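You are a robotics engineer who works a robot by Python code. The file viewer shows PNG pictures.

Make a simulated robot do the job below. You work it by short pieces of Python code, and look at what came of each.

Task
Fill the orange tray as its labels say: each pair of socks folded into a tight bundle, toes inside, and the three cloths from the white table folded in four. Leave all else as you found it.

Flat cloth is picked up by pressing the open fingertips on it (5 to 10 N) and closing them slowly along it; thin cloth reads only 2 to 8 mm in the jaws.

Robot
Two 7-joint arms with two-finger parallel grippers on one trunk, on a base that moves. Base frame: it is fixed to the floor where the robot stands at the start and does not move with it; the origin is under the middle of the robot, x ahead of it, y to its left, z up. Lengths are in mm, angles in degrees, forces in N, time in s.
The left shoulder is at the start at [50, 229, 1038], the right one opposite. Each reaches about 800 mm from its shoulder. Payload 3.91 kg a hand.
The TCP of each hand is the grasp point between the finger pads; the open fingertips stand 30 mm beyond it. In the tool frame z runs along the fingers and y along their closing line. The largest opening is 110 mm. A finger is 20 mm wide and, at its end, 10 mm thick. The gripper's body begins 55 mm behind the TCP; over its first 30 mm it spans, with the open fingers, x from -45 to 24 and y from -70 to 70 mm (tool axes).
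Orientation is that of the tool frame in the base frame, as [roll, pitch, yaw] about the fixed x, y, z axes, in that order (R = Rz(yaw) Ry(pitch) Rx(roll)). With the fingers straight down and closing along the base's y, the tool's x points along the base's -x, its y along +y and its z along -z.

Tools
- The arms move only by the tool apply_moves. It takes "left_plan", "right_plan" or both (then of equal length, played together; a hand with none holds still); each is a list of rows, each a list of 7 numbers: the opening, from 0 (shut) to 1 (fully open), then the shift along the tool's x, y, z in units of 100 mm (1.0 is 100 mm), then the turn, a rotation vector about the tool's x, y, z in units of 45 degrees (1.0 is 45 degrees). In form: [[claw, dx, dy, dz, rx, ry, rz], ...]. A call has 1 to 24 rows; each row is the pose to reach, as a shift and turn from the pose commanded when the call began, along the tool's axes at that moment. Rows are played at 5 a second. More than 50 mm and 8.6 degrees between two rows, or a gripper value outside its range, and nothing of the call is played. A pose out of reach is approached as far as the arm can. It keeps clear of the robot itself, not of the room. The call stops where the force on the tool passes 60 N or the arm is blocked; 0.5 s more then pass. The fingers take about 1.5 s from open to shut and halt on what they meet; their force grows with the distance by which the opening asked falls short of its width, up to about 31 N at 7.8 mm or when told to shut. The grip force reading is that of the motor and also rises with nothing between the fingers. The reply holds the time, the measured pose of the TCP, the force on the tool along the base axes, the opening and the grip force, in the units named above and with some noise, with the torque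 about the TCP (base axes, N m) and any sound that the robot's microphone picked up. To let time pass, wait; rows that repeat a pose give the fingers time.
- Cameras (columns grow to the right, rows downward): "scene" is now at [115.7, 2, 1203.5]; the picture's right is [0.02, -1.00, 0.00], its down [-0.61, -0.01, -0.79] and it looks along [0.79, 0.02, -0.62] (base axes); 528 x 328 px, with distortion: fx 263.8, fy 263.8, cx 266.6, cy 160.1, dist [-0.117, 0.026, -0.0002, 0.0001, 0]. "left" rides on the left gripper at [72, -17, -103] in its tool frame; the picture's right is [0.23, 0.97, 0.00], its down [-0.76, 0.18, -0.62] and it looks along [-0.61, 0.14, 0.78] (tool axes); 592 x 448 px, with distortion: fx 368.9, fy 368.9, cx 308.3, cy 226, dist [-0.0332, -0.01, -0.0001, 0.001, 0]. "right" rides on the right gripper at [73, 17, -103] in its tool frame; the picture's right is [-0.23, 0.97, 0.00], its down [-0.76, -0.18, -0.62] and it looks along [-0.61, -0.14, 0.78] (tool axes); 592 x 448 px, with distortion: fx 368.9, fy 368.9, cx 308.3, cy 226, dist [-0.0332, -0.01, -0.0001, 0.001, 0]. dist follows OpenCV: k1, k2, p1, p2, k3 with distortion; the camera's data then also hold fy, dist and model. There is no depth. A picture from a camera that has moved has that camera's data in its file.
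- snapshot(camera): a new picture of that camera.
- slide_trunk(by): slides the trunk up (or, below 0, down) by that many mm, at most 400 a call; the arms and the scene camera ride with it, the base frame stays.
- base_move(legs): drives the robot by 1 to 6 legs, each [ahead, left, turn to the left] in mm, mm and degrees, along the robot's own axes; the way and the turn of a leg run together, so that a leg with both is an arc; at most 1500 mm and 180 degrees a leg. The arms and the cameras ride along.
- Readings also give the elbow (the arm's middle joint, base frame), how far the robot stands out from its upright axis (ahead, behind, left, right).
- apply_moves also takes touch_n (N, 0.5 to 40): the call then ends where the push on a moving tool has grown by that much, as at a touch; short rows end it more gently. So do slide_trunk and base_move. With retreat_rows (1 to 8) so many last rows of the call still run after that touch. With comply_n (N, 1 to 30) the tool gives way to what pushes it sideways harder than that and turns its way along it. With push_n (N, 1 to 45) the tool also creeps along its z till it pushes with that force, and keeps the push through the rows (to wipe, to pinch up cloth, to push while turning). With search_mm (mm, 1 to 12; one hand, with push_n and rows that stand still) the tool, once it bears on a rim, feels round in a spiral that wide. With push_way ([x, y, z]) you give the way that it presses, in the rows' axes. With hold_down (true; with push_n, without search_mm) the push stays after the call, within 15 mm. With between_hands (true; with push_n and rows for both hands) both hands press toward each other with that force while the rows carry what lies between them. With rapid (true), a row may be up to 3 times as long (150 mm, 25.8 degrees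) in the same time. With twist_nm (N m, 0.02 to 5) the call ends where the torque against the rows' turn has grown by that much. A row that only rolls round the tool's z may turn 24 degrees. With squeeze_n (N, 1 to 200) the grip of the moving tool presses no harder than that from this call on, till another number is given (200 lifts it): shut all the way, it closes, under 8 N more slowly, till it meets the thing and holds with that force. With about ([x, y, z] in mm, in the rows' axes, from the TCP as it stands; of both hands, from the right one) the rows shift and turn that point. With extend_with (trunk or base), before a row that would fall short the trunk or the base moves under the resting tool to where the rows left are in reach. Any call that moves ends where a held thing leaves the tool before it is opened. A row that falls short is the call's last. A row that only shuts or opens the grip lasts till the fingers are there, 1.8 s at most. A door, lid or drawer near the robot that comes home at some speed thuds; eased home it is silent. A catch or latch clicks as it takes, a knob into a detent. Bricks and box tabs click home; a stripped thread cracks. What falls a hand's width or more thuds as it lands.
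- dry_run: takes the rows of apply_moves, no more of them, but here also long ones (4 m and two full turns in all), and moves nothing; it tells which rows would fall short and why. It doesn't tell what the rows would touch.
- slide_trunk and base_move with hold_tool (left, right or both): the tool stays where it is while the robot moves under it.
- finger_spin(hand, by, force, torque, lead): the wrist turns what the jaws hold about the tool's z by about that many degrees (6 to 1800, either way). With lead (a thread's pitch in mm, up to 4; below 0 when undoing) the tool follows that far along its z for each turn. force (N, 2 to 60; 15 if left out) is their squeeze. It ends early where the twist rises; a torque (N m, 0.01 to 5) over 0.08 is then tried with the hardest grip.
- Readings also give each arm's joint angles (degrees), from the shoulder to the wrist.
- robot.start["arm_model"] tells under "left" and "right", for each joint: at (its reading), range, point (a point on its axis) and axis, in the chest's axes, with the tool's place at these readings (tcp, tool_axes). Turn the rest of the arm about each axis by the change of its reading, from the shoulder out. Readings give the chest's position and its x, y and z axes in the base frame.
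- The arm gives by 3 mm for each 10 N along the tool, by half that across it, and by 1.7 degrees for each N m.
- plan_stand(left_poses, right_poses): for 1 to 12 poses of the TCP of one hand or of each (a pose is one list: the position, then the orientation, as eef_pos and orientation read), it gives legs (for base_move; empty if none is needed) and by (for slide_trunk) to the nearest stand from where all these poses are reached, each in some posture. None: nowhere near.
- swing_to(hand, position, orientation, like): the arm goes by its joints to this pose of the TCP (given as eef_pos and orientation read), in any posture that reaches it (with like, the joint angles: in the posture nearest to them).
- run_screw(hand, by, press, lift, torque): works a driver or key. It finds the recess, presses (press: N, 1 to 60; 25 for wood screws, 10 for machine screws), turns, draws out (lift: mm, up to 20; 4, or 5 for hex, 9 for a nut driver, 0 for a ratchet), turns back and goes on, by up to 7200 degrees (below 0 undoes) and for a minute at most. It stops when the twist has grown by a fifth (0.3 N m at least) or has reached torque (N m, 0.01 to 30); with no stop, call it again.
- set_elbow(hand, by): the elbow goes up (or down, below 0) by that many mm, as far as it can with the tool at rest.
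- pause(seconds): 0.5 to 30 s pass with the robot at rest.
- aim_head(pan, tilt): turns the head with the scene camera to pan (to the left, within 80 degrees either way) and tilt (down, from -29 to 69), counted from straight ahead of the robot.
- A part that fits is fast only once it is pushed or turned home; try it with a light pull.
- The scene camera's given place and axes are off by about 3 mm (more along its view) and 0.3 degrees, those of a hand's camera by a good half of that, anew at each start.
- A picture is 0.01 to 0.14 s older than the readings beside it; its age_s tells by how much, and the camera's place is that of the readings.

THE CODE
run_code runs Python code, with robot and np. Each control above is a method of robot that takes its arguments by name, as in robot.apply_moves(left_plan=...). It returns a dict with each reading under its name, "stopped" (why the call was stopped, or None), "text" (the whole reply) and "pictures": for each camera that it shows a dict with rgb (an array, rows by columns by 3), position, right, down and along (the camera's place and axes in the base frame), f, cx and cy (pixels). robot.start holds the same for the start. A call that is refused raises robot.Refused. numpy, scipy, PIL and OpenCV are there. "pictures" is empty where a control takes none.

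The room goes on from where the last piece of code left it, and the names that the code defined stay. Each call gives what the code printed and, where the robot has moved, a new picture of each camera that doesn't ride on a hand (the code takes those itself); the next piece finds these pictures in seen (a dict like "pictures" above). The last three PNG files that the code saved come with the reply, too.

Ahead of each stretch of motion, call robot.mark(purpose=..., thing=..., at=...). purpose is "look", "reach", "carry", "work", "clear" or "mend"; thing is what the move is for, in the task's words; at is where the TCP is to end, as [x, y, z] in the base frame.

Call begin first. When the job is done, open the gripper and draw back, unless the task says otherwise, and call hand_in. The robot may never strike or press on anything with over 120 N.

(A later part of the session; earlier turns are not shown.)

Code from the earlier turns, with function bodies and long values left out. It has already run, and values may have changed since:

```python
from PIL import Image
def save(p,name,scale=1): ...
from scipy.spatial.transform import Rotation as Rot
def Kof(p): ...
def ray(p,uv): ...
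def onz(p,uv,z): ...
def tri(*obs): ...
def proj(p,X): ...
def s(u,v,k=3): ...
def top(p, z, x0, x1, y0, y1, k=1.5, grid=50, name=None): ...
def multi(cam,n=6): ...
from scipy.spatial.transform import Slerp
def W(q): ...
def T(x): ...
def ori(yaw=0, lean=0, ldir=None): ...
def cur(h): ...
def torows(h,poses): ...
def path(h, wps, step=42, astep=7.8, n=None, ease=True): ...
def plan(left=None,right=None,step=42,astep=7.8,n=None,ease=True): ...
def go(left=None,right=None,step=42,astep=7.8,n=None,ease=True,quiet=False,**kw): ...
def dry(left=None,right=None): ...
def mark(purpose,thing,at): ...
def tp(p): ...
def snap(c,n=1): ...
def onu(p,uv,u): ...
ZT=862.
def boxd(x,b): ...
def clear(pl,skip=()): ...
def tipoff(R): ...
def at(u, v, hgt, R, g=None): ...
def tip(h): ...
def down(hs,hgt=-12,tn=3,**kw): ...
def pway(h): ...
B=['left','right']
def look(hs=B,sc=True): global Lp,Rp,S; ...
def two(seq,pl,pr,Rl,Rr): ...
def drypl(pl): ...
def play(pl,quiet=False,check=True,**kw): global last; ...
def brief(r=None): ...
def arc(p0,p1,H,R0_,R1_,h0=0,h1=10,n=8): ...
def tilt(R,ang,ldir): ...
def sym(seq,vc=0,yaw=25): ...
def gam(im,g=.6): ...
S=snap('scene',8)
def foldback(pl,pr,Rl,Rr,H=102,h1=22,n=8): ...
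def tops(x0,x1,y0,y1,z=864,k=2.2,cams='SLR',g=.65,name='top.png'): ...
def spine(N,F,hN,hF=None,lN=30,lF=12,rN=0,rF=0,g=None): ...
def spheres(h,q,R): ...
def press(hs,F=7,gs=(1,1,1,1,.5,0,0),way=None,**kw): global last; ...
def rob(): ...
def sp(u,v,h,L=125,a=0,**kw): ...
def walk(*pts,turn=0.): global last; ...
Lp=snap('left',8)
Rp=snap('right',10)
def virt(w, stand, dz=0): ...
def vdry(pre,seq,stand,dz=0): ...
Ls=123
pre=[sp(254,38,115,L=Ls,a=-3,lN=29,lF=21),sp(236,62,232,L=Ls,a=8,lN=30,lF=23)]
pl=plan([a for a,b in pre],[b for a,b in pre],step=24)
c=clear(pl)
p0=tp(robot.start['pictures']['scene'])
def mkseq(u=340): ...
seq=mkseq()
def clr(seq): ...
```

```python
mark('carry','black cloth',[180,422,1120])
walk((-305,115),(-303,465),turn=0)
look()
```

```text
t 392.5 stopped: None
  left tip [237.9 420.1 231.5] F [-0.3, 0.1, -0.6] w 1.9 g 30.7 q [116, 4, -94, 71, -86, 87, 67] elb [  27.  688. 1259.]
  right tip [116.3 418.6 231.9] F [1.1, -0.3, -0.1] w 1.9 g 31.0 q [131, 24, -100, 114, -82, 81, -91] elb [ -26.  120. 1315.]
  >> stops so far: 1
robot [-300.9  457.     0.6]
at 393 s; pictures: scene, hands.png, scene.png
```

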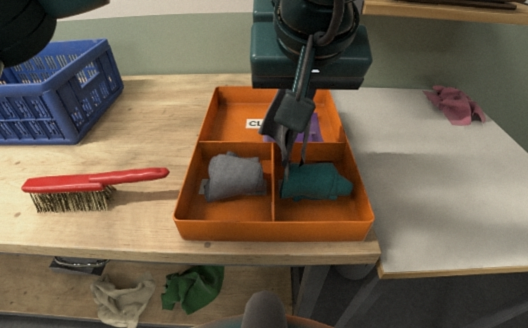

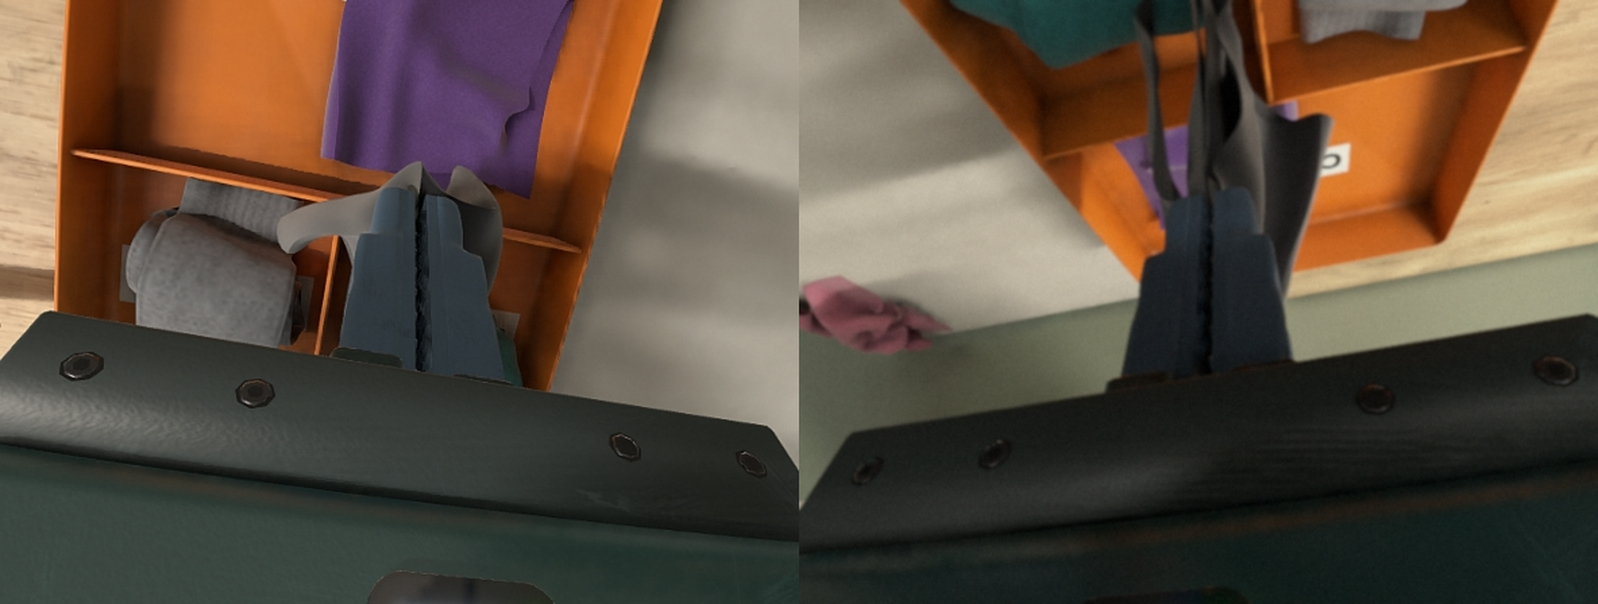

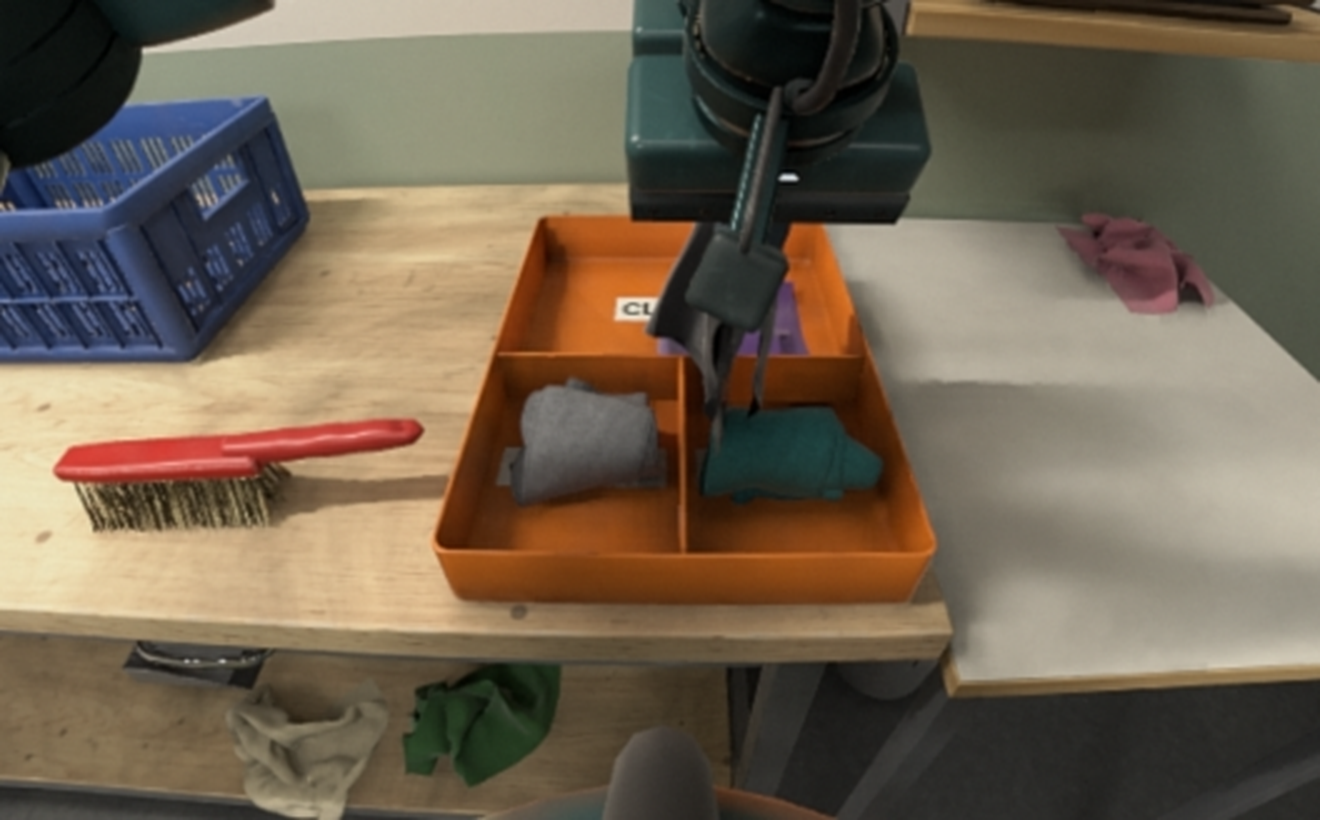

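```python
for nm,px in dict(nl=(435,545),nr=(935,548),fl=(541,217),dl=(497,353),dr=(866,356)).items(): print(nm,onz(S,s(*px,k=2.5),962).round())
print('L cam',onz(Lp,s(66,150,k=1.35),962).round(),onz(Lp,s(592,252,k=1.35),962).round())
print('basket',onz(S,s(190,360,k=2.5),900).round())
seq=mkseq()
pl=plan([a for a,b in seq],[b for a,b in seq],step=34); print(len(pl['left']),clear(pl),drypl(pl))
```

```text
nl [ 41. 598. 962.]
nr [ 42. 298. 962.]
fl [469. 601. 962.]
dl [228. 598. 962.]
dr [228. 301. 962.]
L cam [232. 595. 962.] [237. 295. 962.]
basket [297. 942. 900.]
17 {'l:trayL': (56, 16), 'l:trayB': (59, 15), 'l:bench': (25, 16), 'l:table': (64, 16), 'r:socks': (15, 16), 'r:trayL': (61, 11), 'r:bench': (26, 16), 'r:table': (65, 16), 'hands': (22, 5)} every row is in reach
at 393 s; pictures: scene
```

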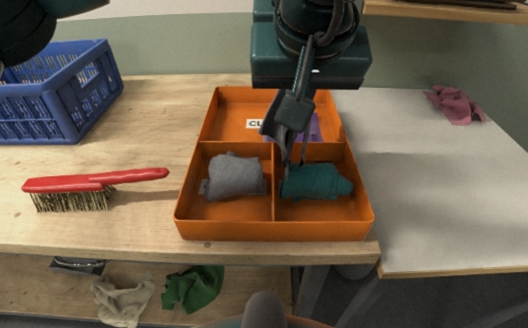

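```python
u=340
seq=[sp(270,520,240,L=Ls,lN=28,lF=23,rN=6),sp(u,636,238,L=Ls,lN=27,lF=24,rN=19),sp(u,632,180,L=Ls,lN=27,lF=24,rN=19)]
pl=plan([a for a,b in seq],[b for a,b in seq],step=34); print(len(pl['left']),clear(pl),drypl(pl))
mark('carry','black cloth',(seq[-1][0][0]+seq[-1][1][0])/2)
play(pl); look()
```

```text
11 {'hands': (24, 0)} every row is in reach
t 395.7 stopped: None
  left tip [401.7 632.3 179.3] F [-0.5, 0.1, -0.5] w 1.9 g 31.4 q [104, 14, -96, 40, -90, 77, 26] elb [  43.  742. 1197.]
  right tip [278.4 632.4 179.4] F [1.0, -0.3, -0.2] w 1.9 g 30.2 q [108, -11, -99, 54, -87, 64, -108] elb [  37.  308. 1217.]
  >> stops so far: 1
at 397 s; pictures: scene, hands.png, scene.png
```

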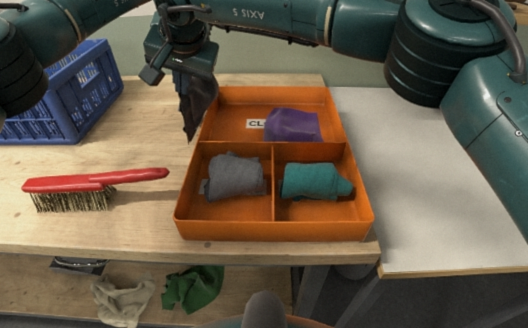

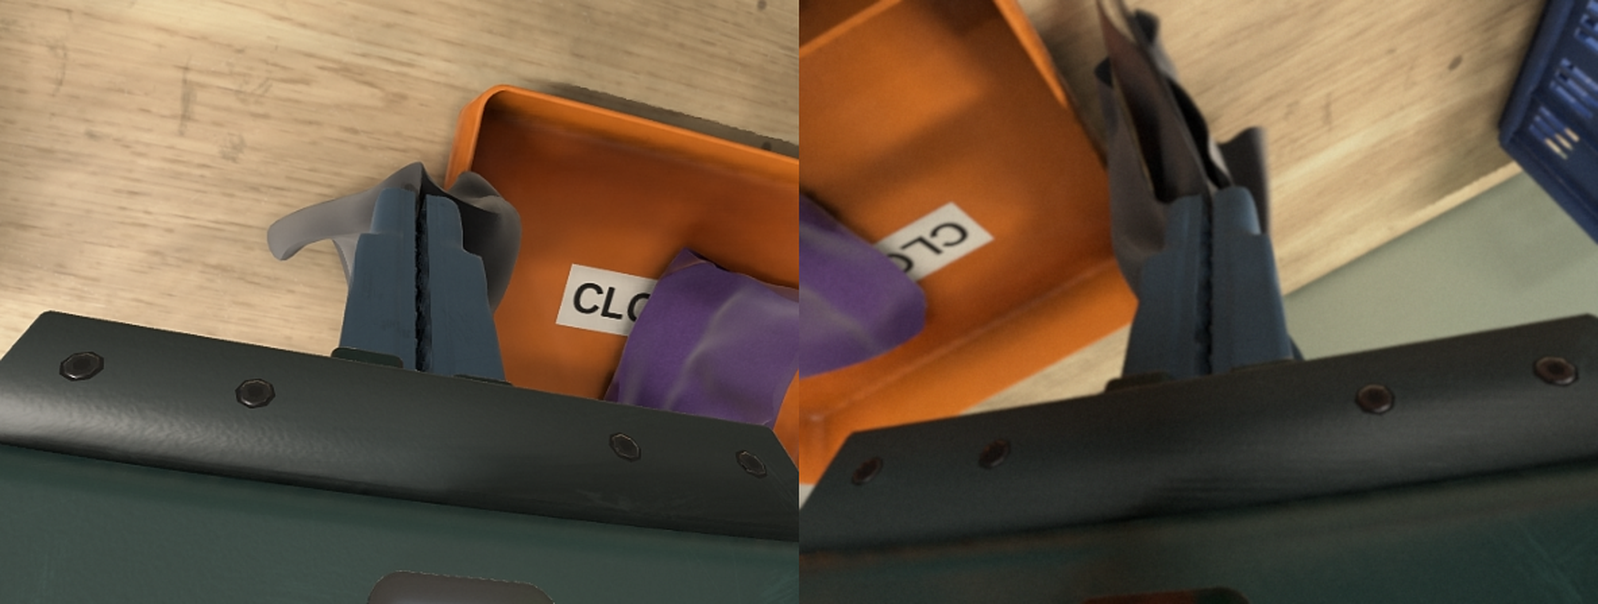

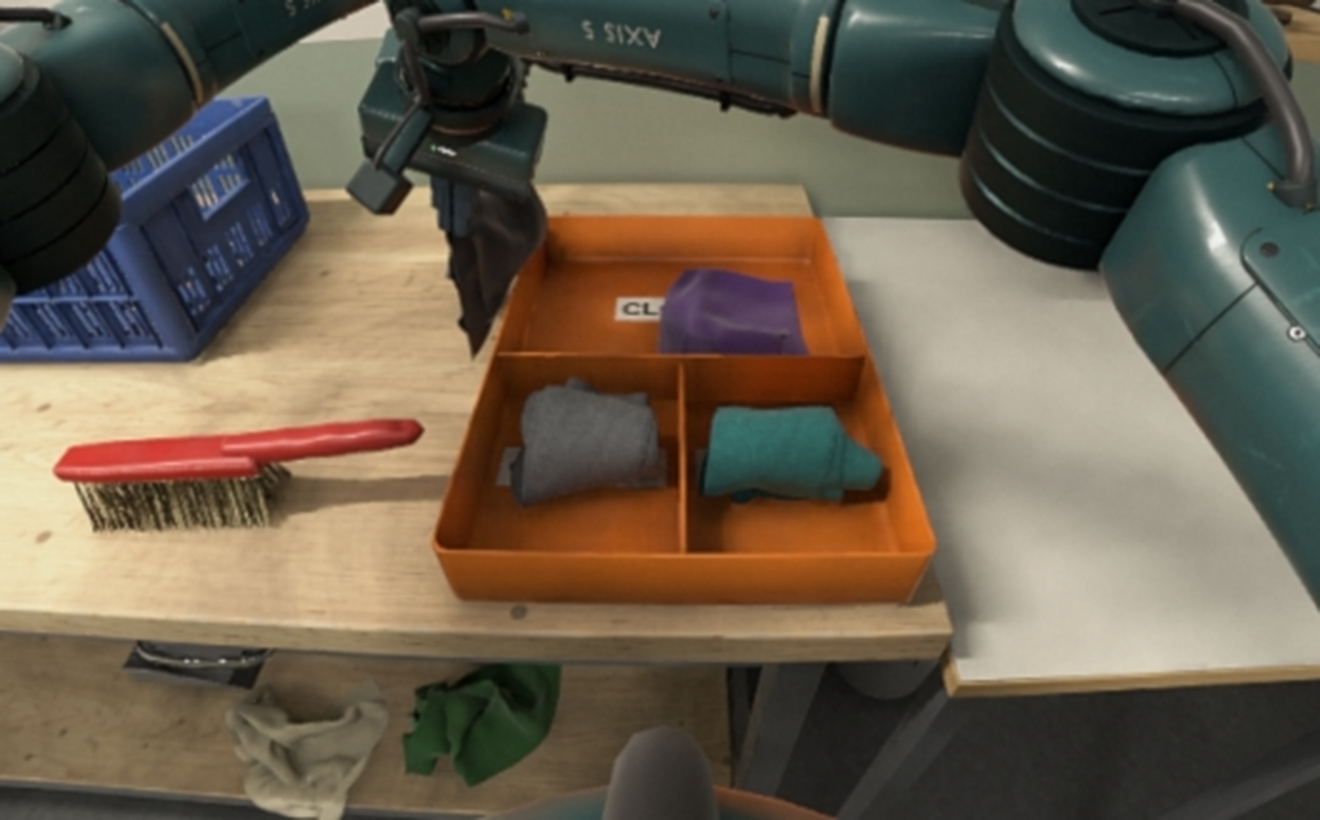

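```python
seq=[sp(u,600,162,L=Ls,lN=26,lF=24,rN=17),sp(u,560,148,L=Ls,lN=26,lF=24,rN=14,rF=3),sp(u,515,122,L=Ls,lN=25,lF=24,rN=10,rF=8),sp(u,480,102,L=Ls,lN=25,lF=24,rF=12,rN=6),sp(u,458,84,L=Ls,lN=24,lF=24,rF=14,rN=4)]
pl=plan([a for a,b in seq],[b for a,b in seq],step=20); print(len(pl['left']),clear(pl))
mark('carry','black cloth',(seq[-1][0][0]+seq[-1][1][0])/2)
play(pl); look()
```

```text
11 {'l:trayL': (59, 3), 'l:trayB': (59, 10), 'l:bench': (47, 10), 'r:socks': (26, 10), 'r:trayL': (60, 3), 'r:bench': (48, 10), 'hands': (22, 10)}
t 399.2 stopped: None
  left tip [400.4 457.9  83.9] F [-0.3, 0.2, -0.4] w 1.9 g 30.7 q [93, -3, -93, 31, -88, 63, 36] elb [  55.  653. 1139.]
  right tip [278.4 457.7  83.9] F [1.1, -0.3, 0.0] w 1.9 g 31.3 q [107, 11, -110, 79, -92, 64, -109] elb [  48.  188. 1209.]
  >> stops so far: 1
at 399 s; pictures: scene, hands.png, scene.png
```

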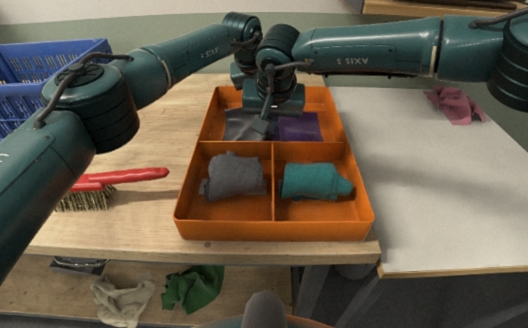

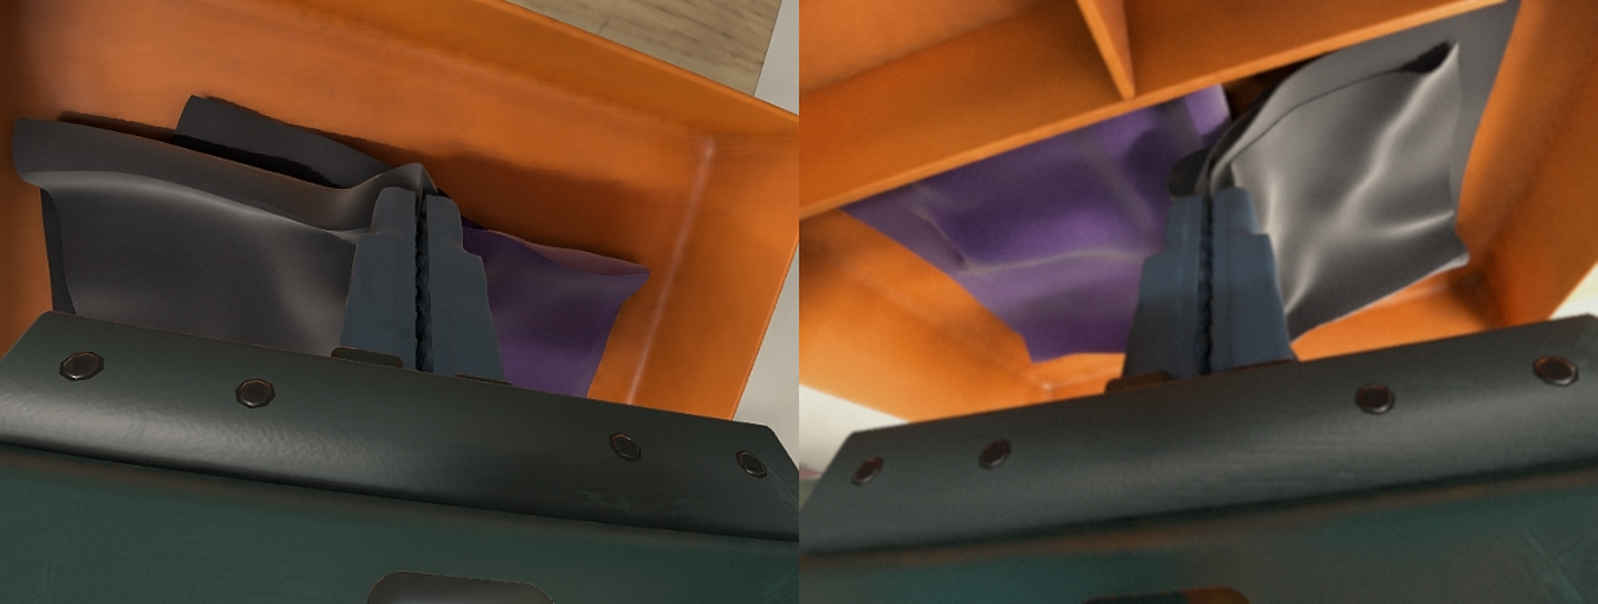

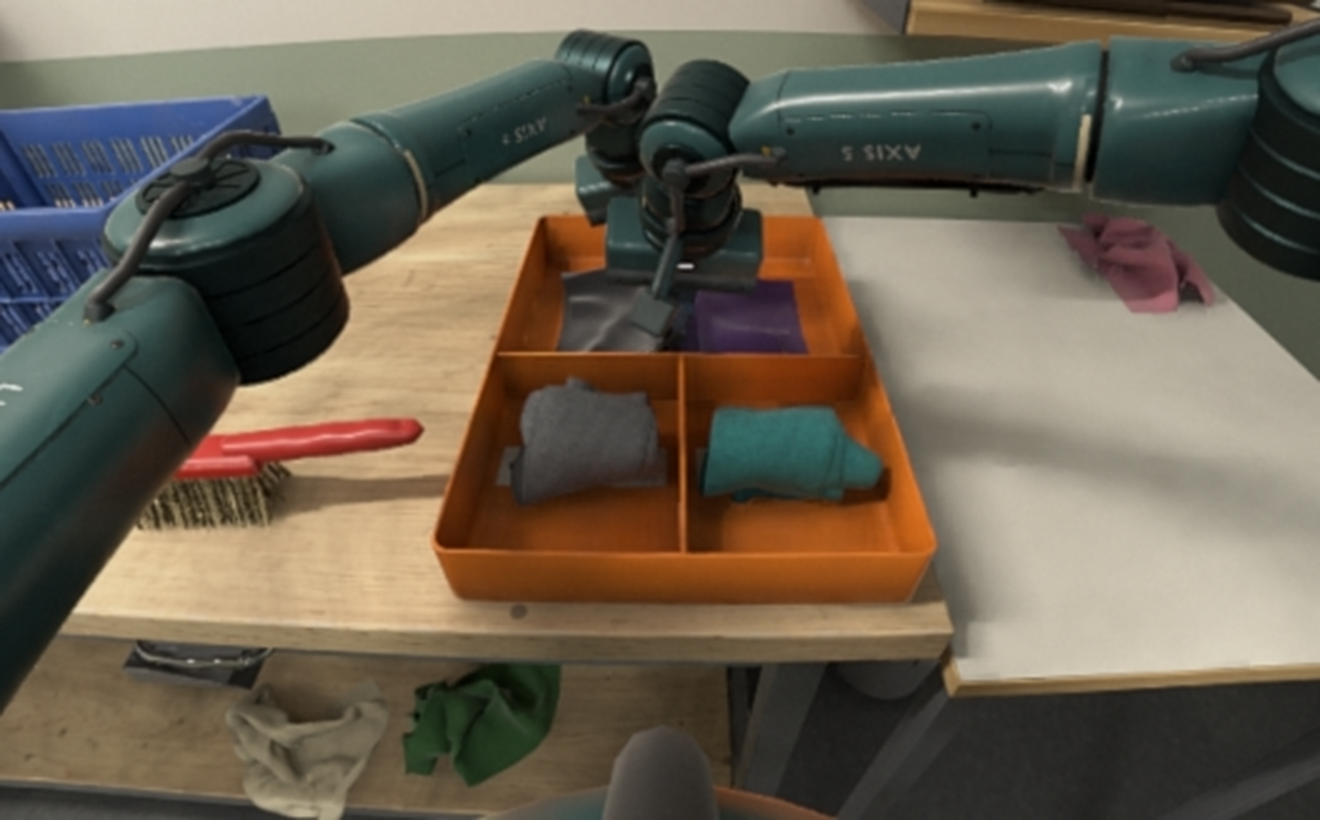

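```python
tops(220,480,400,620,z=908,k=2.4,cams='SLR',g=.6)
```

```text
at 399 s; pictures: top.png
```

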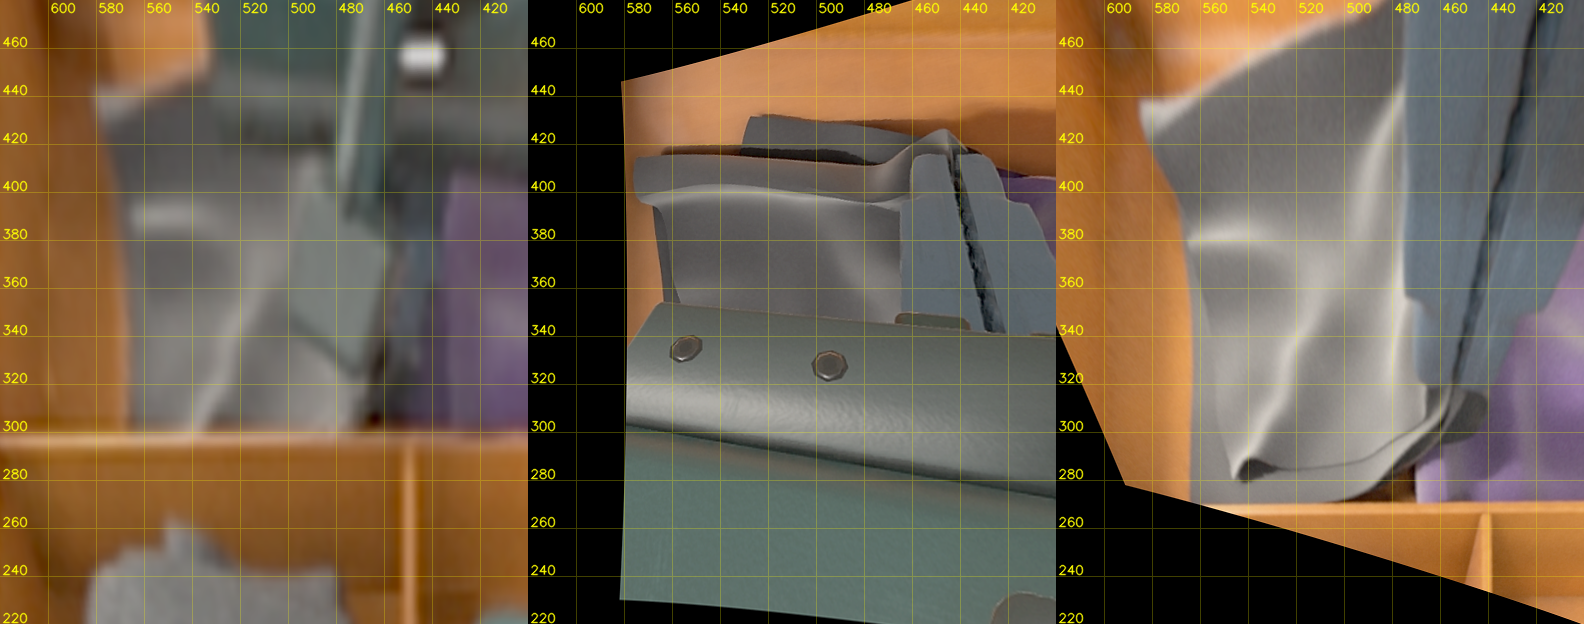

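```python
for kw in [dict(lN=22,lF=30,rF=-15,rN=28),dict(lN=22,lF=32,rF=-8,rN=28),dict(lN=22,lF=30,rF=0,rN=28),dict(lN=22,lF=36,rF=-15,rN=32),dict(lN=22,lF=38,rF=-8,rN=32)]:
    l,r=sp(u,440,66,L=Ls,**kw); pl=plan([l],[r],step=10)
    c=clear(pl); print(kw,{k:c[k] for k in c if k in('hands','r:socks','l:trayB','r:trayR')},drypl(pl)[:150])
```

```text
{'lN': 22, 'lF': 30, 'rF': -15, 'rN': 28} {'l:trayB': (60, 0), 'r:socks': (0, 4), 'r:trayR': (30, 4), 'hands': (-7, 4)} left hand would fall short: row 4, 5 (row 4: the arm is stretched; short by 10.0 mm and 8.0 degrees; no clear posture reaches the last pose from here;
{'lN': 22, 'lF': 32, 'rF': -8, 'rN': 28} {'l:trayB': (61, 1), 'r:socks': (0, 4), 'r:trayR': (30, 4), 'hands': (-8, 4)} every row is in reach
{'lN': 22, 'lF': 30, 'rF': 0, 'rN': 28} {'l:trayB': (60, 0), 'r:socks': (0, 4), 'r:trayR': (30, 4), 'hands': (3, 4)} every row is in reach
{'lN': 22, 'lF': 36, 'rF': -15, 'rN': 32} {'l:trayB': (61, 0), 'r:socks': (-5, 4), 'r:trayR': (22, 4), 'hands': (-23, 4)} every row is in reach
{'lN': 22, 'lF': 38, 'rF': -8, 'rN': 32} {'l:trayB': (61, 0), 'r:socks': (-5, 4), 'r:trayR': (22, 4), 'hands': (-29, 4)} every row is in reach
at 399 s; pictures: scene
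```

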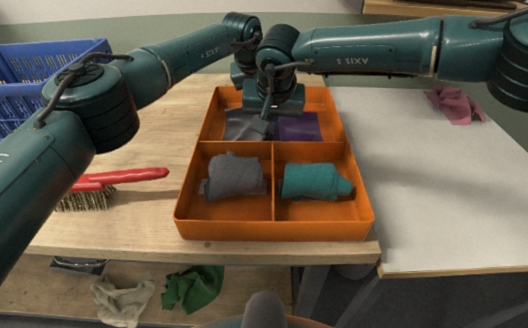

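```python
for uu,kw in [(344,dict(lN=24,lF=26,rF=4,rN=18)),(344,dict(lN=25,lF=27,rF=2,rN=20)),(346,dict(lN=25,lF=26,rF=6,rN=22)),(342,dict(lN=24,lF=25,rF=6,rN=16))]:
    l,r=sp(uu,438,68,L=Ls+1,**kw); pl=plan([l],[r],step=10)
    c=clear(pl); print(uu,kw,{k:c[k] for k in c if k in('hands','r:socks','l:trayB','r:trayR')},drypl(pl)[:150])
```

```text
344 {'lN': 24, 'lF': 26, 'rF': 4, 'rN': 18} {'l:trayB': (55, 4), 'r:socks': (15, 4), 'r:trayR': (48, 4), 'hands': (19, 4)} left hand would fall short: row 4, 5 (row 4: the arm is stretched; short by 3.0 mm and 1.0 degrees; no clear posture reaches the last pose from here; 
344 {'lN': 25, 'lF': 27, 'rF': 2, 'rN': 20} {'l:trayB': (56, 4), 'r:socks': (11, 4), 'r:trayR': (44, 4), 'hands': (18, 4)} left hand would fall short: row 5 (row 5: the arm is stretched; short by 5.0 mm and 1.0 degrees; no clear posture reaches the last pose from here; it 
346 {'lN': 25, 'lF': 26, 'rF': 6, 'rN': 22} {'l:trayB': (53, 4), 'r:socks': (9, 4), 'r:trayR': (40, 4), 'hands': (22, 4)} left hand would fall short: row 5 (row 5: the arm is stretched; short by 5.0 mm and 1.0 degrees; no clear posture reaches the last pose from here; it 
342 {'lN': 24, 'lF': 25, 'rF': 6, 'rN': 16} {'l:trayB': (57, 3), 'r:socks': (17, 4), 'r:trayR': (52, 4), 'hands': (22, 0)} left hand would fall short: row 5 (row 5: joint 4 at its end (1 is at the shoulder); short by 5.0 mm and 1.0 degrees; no clear posture reaches the las
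at 399 s; pictures: scene
```

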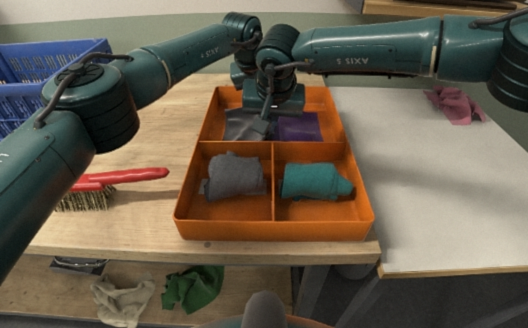

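```python
l,r=sp(339,440,66,L=Ls+1,lN=24,lF=26,rF=7,rN=15); pl=plan([l],[r],step=8)
c=clear(pl); print({k:c[k] for k in c if k in('hands','r:socks','l:trayB','r:trayR')},drypl(pl)[:150])
mark('carry','black cloth',(l[0]+r[0])/2)
play(pl,touch_n=4); look(sc=False)
tops(220,480,380,620,z=908,k=2.2,cams='SLR',g=.6)
```

```text
{'l:trayB': (60, 0), 'r:socks': (14, 4), 'r:trayR': (54, 4), 'hands': (19, 4)} every row is in reach
t 400.9 stopped: None
  left tip [401.1 440.2  66.2] F [-0.6, 0.3, -0.4] w 1.9 g 31.2 q [92, -12, -96, 21, -92, 64, 35] elb [  47.  607. 1131.]
  right tip [277.  440.6  65.4] F [1.0, -0.2, 0.0] w 1.9 g 31.2 q [104, 21, -109, 86, -94, 54, -107] elb [  42.  138. 1189.]
  >> stops so far: 1
at 401 s; pictures: scene, hands.png, top.png
```

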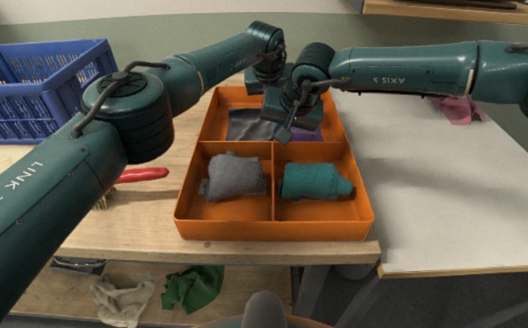

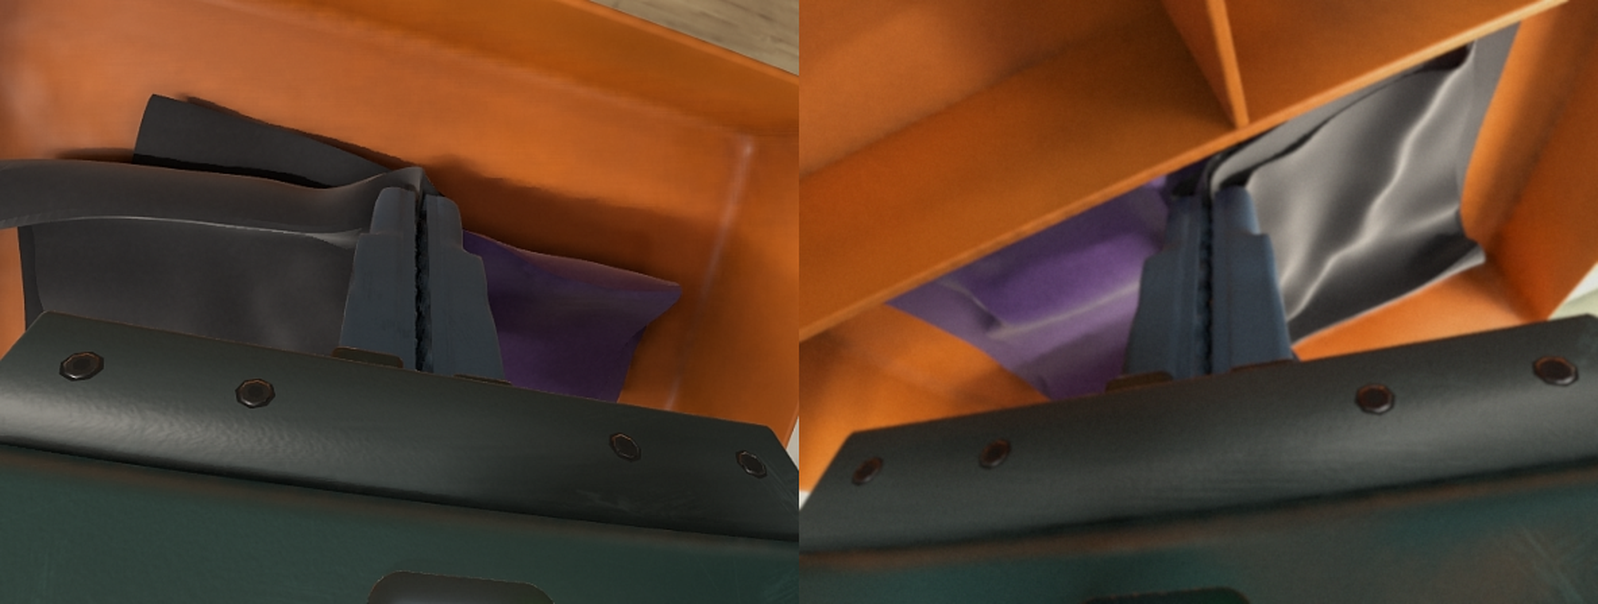

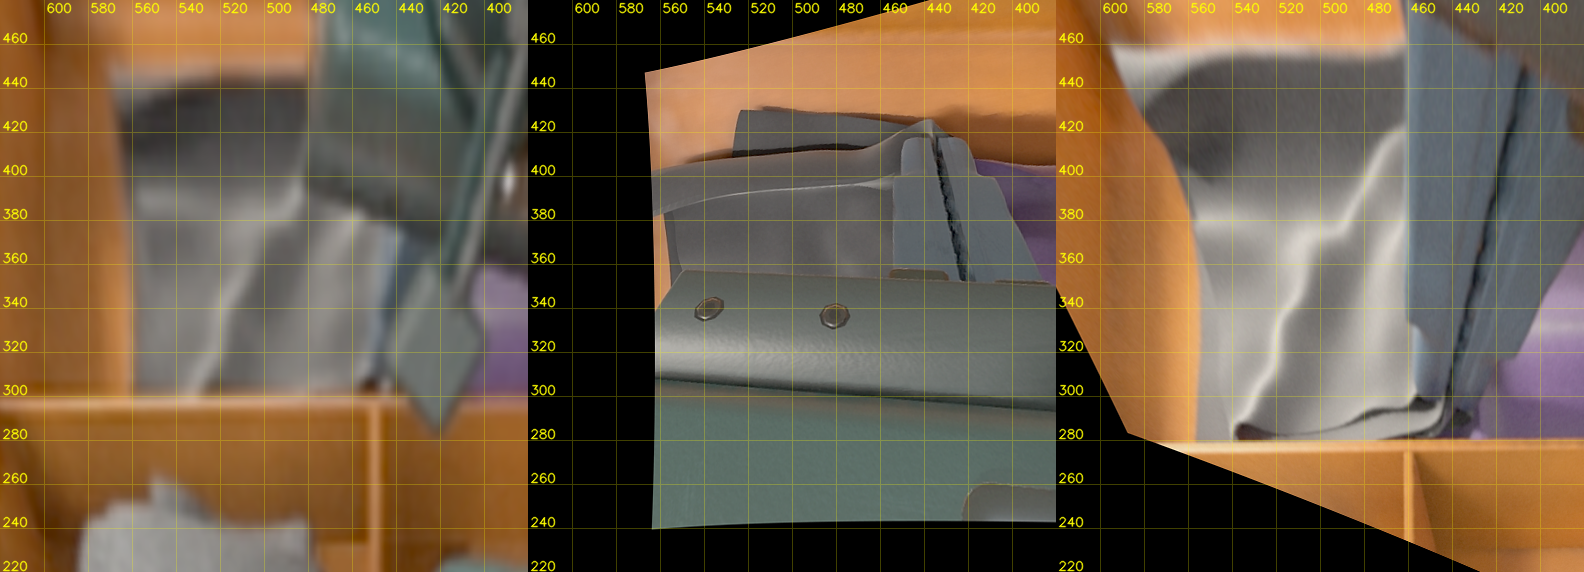

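```python
mark('clear','black cloth',[300,440,1050])
go([(None,None,.22)],[(None,None,.22)],quiet=True)
seq=[sp(335,440,100,L=Ls+1,lN=24,lF=26,rF=7,rN=15),sp(285,455,185,L=150,lN=26,lF=22,rF=4,rN=8)]
pl=plan([a for a,b in seq],[b for a,b in seq],step=26); print(clear(pl))
play(pl); look(sc=False)
tops(220,480,300,620,z=910,k=1.7,cams='SLR',g=.6)
```

```text
{'l:trayB': (62, 0), 'l:bench': (41, 0), 'r:socks': (18, 0), 'r:trayR': (62, 0), 'r:bench': (41, 0), 'hands': (18, 1)}
t 403.7 stopped: None
  left tip [360.1 455.5 184.7] F [0.0, 0.2, -0.6] w 23.9 g 0.0 q [105, -4, -94, 37, -89, 79, 42] elb [  46.  647. 1203.]
  right tip [210.3 455.  185.6] F [0.8, -0.4, 0.1] w 23.9 g 0.2 q [120, 19, -104, 96, -87, 70, -100] elb [  14.  146. 1270.]
  >> stops so far: 1
at 404 s; pictures: scene, hands.png, top.png
```

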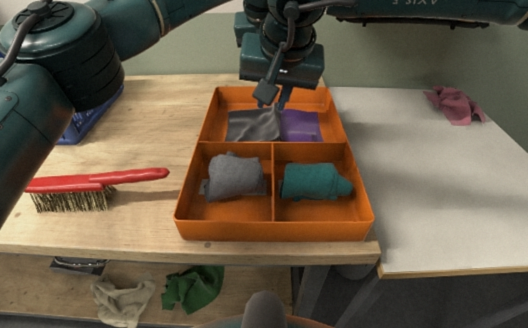

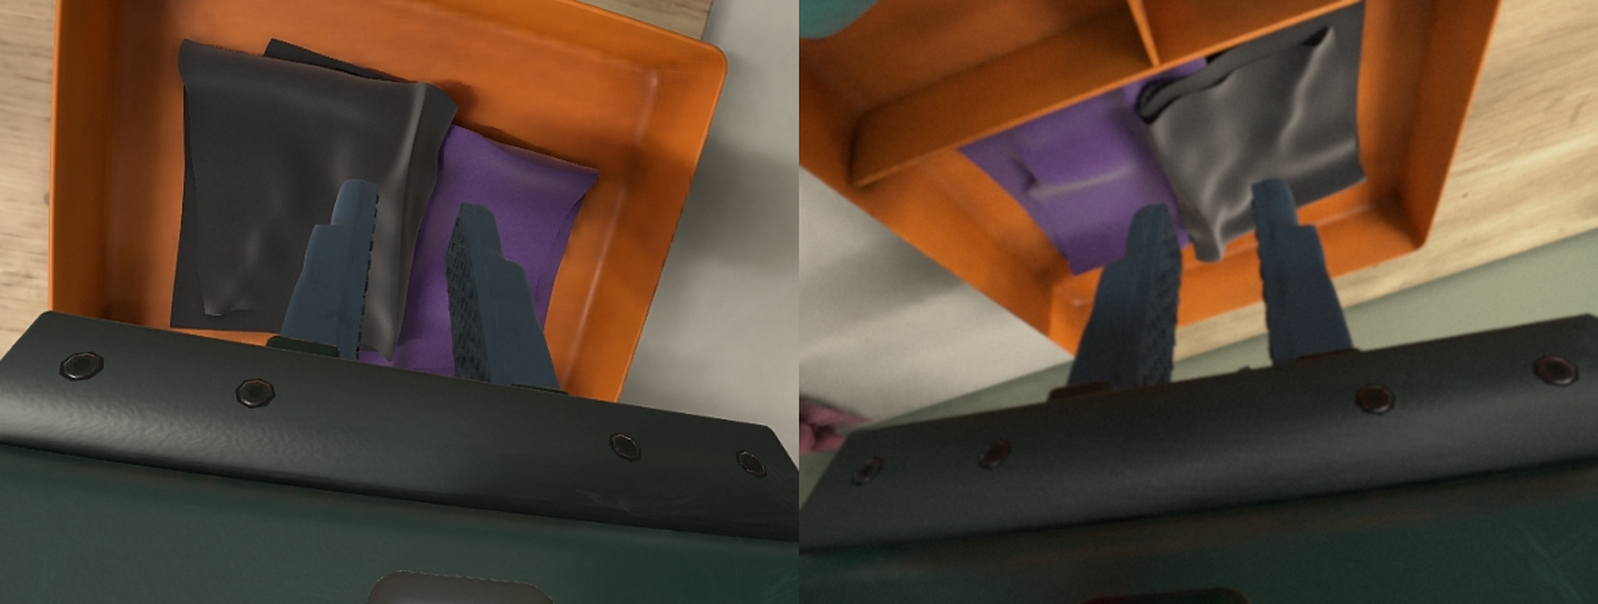

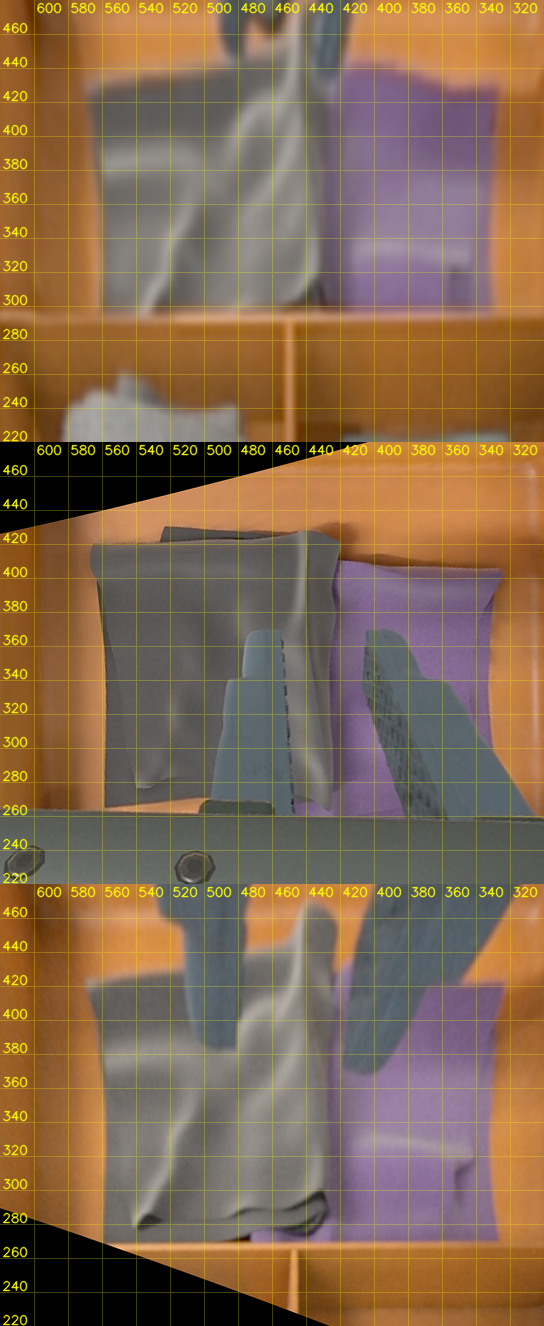

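```python
def dup(pl):
    c=clear(pl); print({k:c[k] for k in c if k.split(':')[-1] not in('bench','table')},drypl(pl)[:160])
def pls(seq,**kw): return plan([a for a,b in seq],[b for a,b in seq],**kw)
N=np.array([273,544.]);F=np.array([396,546.])
hov=[spine(N+[-8,-10],F+[-5,-10],120,lN=22,lF=21),spine(N,F,60,lN=20,lF=20)]
rest=[spine(N,F,42,lN=20,lF=20),spine(N+[0,-12],F+[0,-12],78,lN=21,lF=21,rF=5,rN=-4),spine(N+[0,-45],F+[0,-45],118,lN=24,lF=24,rF=16,rN=-10),spine(N+[0,-95],F+[0,-95],140,lN=26,lF=26,rF=24,rN=-14),spine(N+[0,-35],F+[0,-35],50,lN=20,lF=20,rF=4)]
dup(pls(hov)); dup(pls(hov+rest))
```

```text
{'l:trayL': (28, 5), 'l:trayB': (64, 5), 'r:socks': (13, 5), 'r:trayL': (31, 5), 'hands': (16, 5)} right hand would fall short: row 5, 6 (row 5: the arm would meet the other arm; short by 35.0 mm and 1.0 degrees; another posture of the arm reaches the last po
{'l:trayL': (13, 4), 'l:trayB': (64, 11), 'r:socks': (12, 11), 'r:trayL': (31, 4), 'hands': (10, 4)} left hand would fall short: row 5 (row 5: the arm would meet the other arm; short by 16.0 mm and 0.0 degrees; another posture of the arm reaches the last pose;
at 404 s; pictures: scene
```

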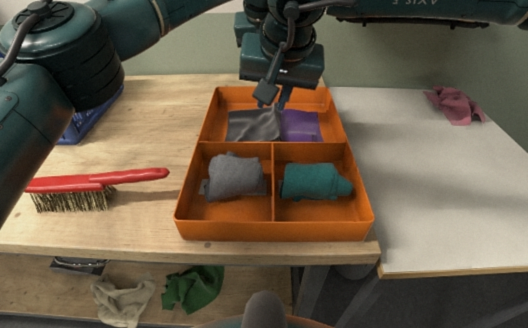

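```python
def two(N,F,h,lN,lF,yF=0,yN=0,rN=0,rF=0,hF=None,g=None):
    RN=tilt(ori(180+yN,lN,yN),rN,90); RF=tilt(ori(yF,lF),rF,-90)
    return at(F[0],F[1],h if hF is None else hF,RF,g),at(N[0],N[1],h,RN,g)
N=np.array([273,544.]);F=np.array([401,546.])
for lN,lF,yF in [(22,18,0),(22,20,-15),(21,18,-15),(22,17,-15),(20,16,-15),(22,20,-25)]:
    print(lN,lF,yF); dup(pls([two(N+[-8,-10],F+[-5,-10],120,lN+2,lF+1,yF),two(N,F,60,lN,lF,yF),two(N,F,42,lN,lF,yF)]))
print(tri((S,s(228*2.5,156*2.5,k=2.5)),(S,s(228*2.5,156*2.5,k=2.5))) if 0 else '')
```

```text
22 18 0
{'l:trayL': (11, 5), 'l:trayB': (58, 4), 'r:socks': (8, 5), 'r:trayL': (12, 5), 'hands': (31, 4)} left hand would fall short: row 5, 6 (row 5: the arm would meet the other arm; short by 37.0 mm and 1.0 degrees; another posture of the arm reaches the last pos
22 20 -15
{'l:trayL': (10, 5), 'l:trayB': (59, 5), 'r:socks': (8, 5), 'r:trayL': (12, 5), 'hands': (28, 4)} every row is in reach
21 18 -15
{'l:trayL': (11, 5), 'l:trayB': (58, 4), 'r:socks': (9, 5), 'r:trayL': (12, 5), 'hands': (31, 4)} every row is in reach
22 17 -15
{'l:trayL': (12, 5), 'l:trayB': (58, 5), 'r:socks': (8, 5), 'r:trayL': (12, 5), 'hands': (36, 4)} left hand would fall short: row 5 (row 5: the arm would meet the other arm; short by 30.0 mm and 1.0 degrees; another posture of the arm reaches the last pose; 
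20 16 -15
{'l:trayL': (12, 5), 'l:trayB': (58, 5), 'r:socks': (10, 5), 'r:trayL': (13, 5), 'hands': (35, 4)} left hand would fall short: row 4, 5, 6 (row 4: the arm would meet the other arm; short by 25.0 mm and 2.0 degrees; no clear posture reaches the last pose from 
22 20 -25
{'l:trayL': (10, 6), 'l:trayB': (59, 6), 'r:socks': (8, 6), 'r:trayL': (12, 6), 'hands': (25, 6)} every row is in reach
at 404 s; pictures: scene
```

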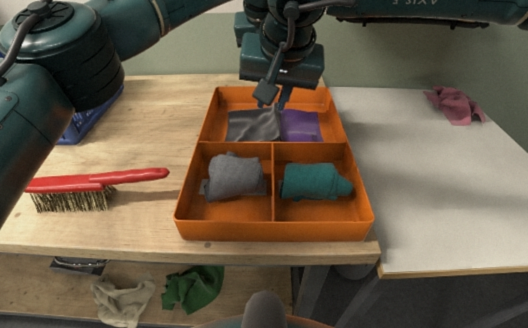

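```python
yF=-18
hov=[two(N+[-8,-10],F+[-5,-10],120,24,22,yF),two(N,F,62,22,20,yF)]
rest=[two(N,F,42,22,20,yF),two(N+[0,-12],F+[0,-12],78,22,21,yF,rF=4,rN=-2),two(N+[0,-45],F+[0,-45],118,24,24,yF,rF=12,rN=-6),two(N+[0,-95],F+[0,-95],140,26,26,yF,rF=18,rN=-8),two(N+[0,-35],F+[0,-35],50,22,21,yF,rF=2)]
dup(pls(hov+rest))
assert 'every row' in drypl(pls(hov+rest))
mark('mend','black cloth',(hov[-1][0][0]+hov[-1][1][0])/2)
play(pls(hov,step=30)); look(sc=False)
tops(240,450,480,610,z=907,k=3.6,cams='LR',g=.55)
```

```text
{'l:trayL': (22, 11), 'l:trayB': (59, 5), 'r:socks': (11, 11), 'r:trayL': (28, 4), 'hands': (20, 8)} every row is in reach
t 405.6 stopped: None
  left tip [400.1 545.8  62.2] F [-0.3, 0.1, -0.6] w 23.9 g 0.2 q [92, 1, -94, 27, -88, 70, 7] elb [  57.  675. 1134.]
  right tip [272.9 543.8  61.4] F [0.7, -0.2, -0.2] w 23.9 g 0.1 q [102, -8, -110, 60, -89, 69, -111] elb [  50.  288. 1185.]
  >> stops so far: 1
at 406 s; pictures: scene, hands.png, top.png
```

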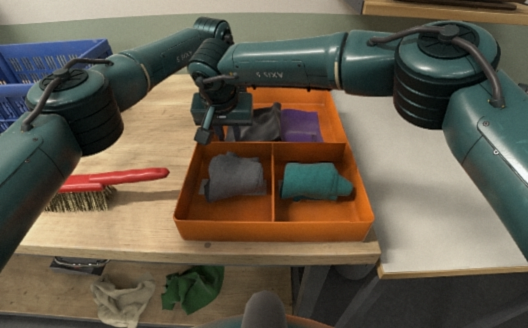

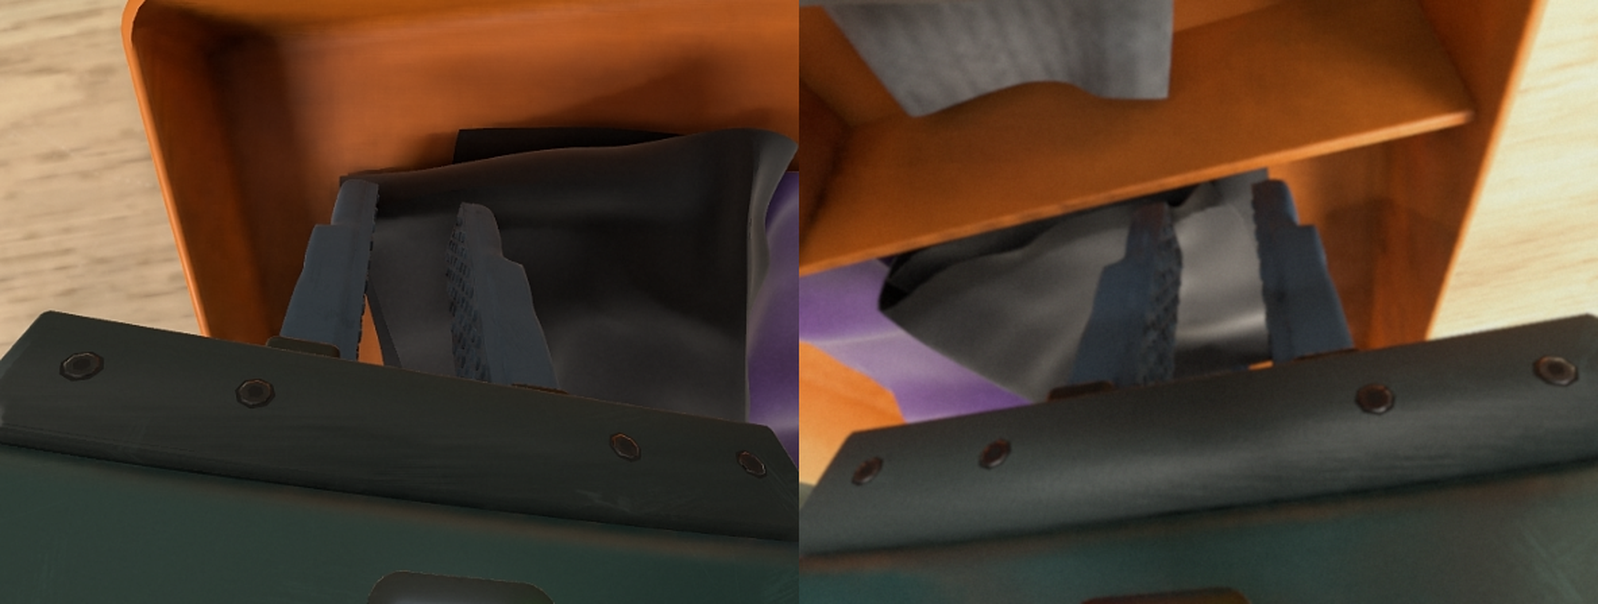

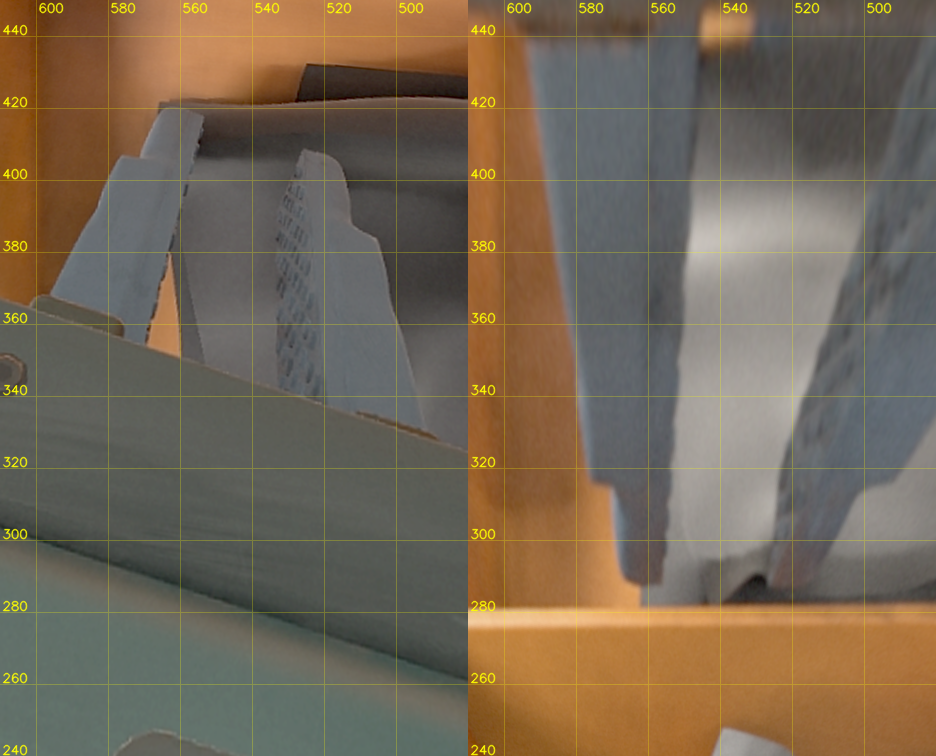

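```python
N=np.array([277,543.5]);F=np.array([399,544.])
a=two(N,F,50,22,20,yF); b=two(N,F,36,22,20,yF)
mark('mend','black cloth',(a[0][0]+a[1][0])/2)
play(pls([a,b],step=5,ease=False),touch_n=3)
```

```text
t 407.3 stopped: stopped in row 6 (right hand): the force on the tool changed by as much as was asked; the commanded pose now lies on the row's line, as far along as the tool got
  left tip [399.1 543.5  43.5] F [-0.5, 0.1, -0.3] w 23.9 g 0.0 q [90, 2, -95, 29, -89, 68, 9] elb [  58.  681. 1125.]
  right tip [276.8 543.4  43.8] F [1.0, -0.1, 0.8] w 23.9 g 0.1 q [100, -8, -111, 59, -90, 68, -111] elb [  51.  292. 1174.]
  >> stops so far: 1
at 407 s; pictures: scene
```

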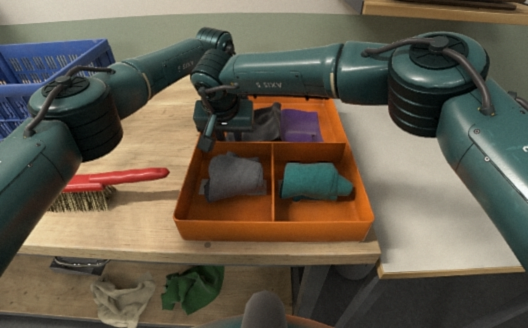

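```python
press(B,7,gs=[1,1,1,.6,.3,0,0,0])
look(sc=False)
```

```text
t 410.0 stopped: None
  left tip [400.3 542.3  42.6] F [-2.0, -0.6, 6.7] w 1.9 g 27.6 q [90, 2, -94, 28, -89, 68, 8] elb [  57.  676. 1123.]
  right tip [279.3 542.4  43.4] F [1.7, -0.8, 7.7] w 0.0 g 21.8 q [100, -8, -111, 58, -90, 68, -111] elb [  52.  290. 1173.]
  >> stops so far: 1
at 410 s; pictures: scene, hands.png
```

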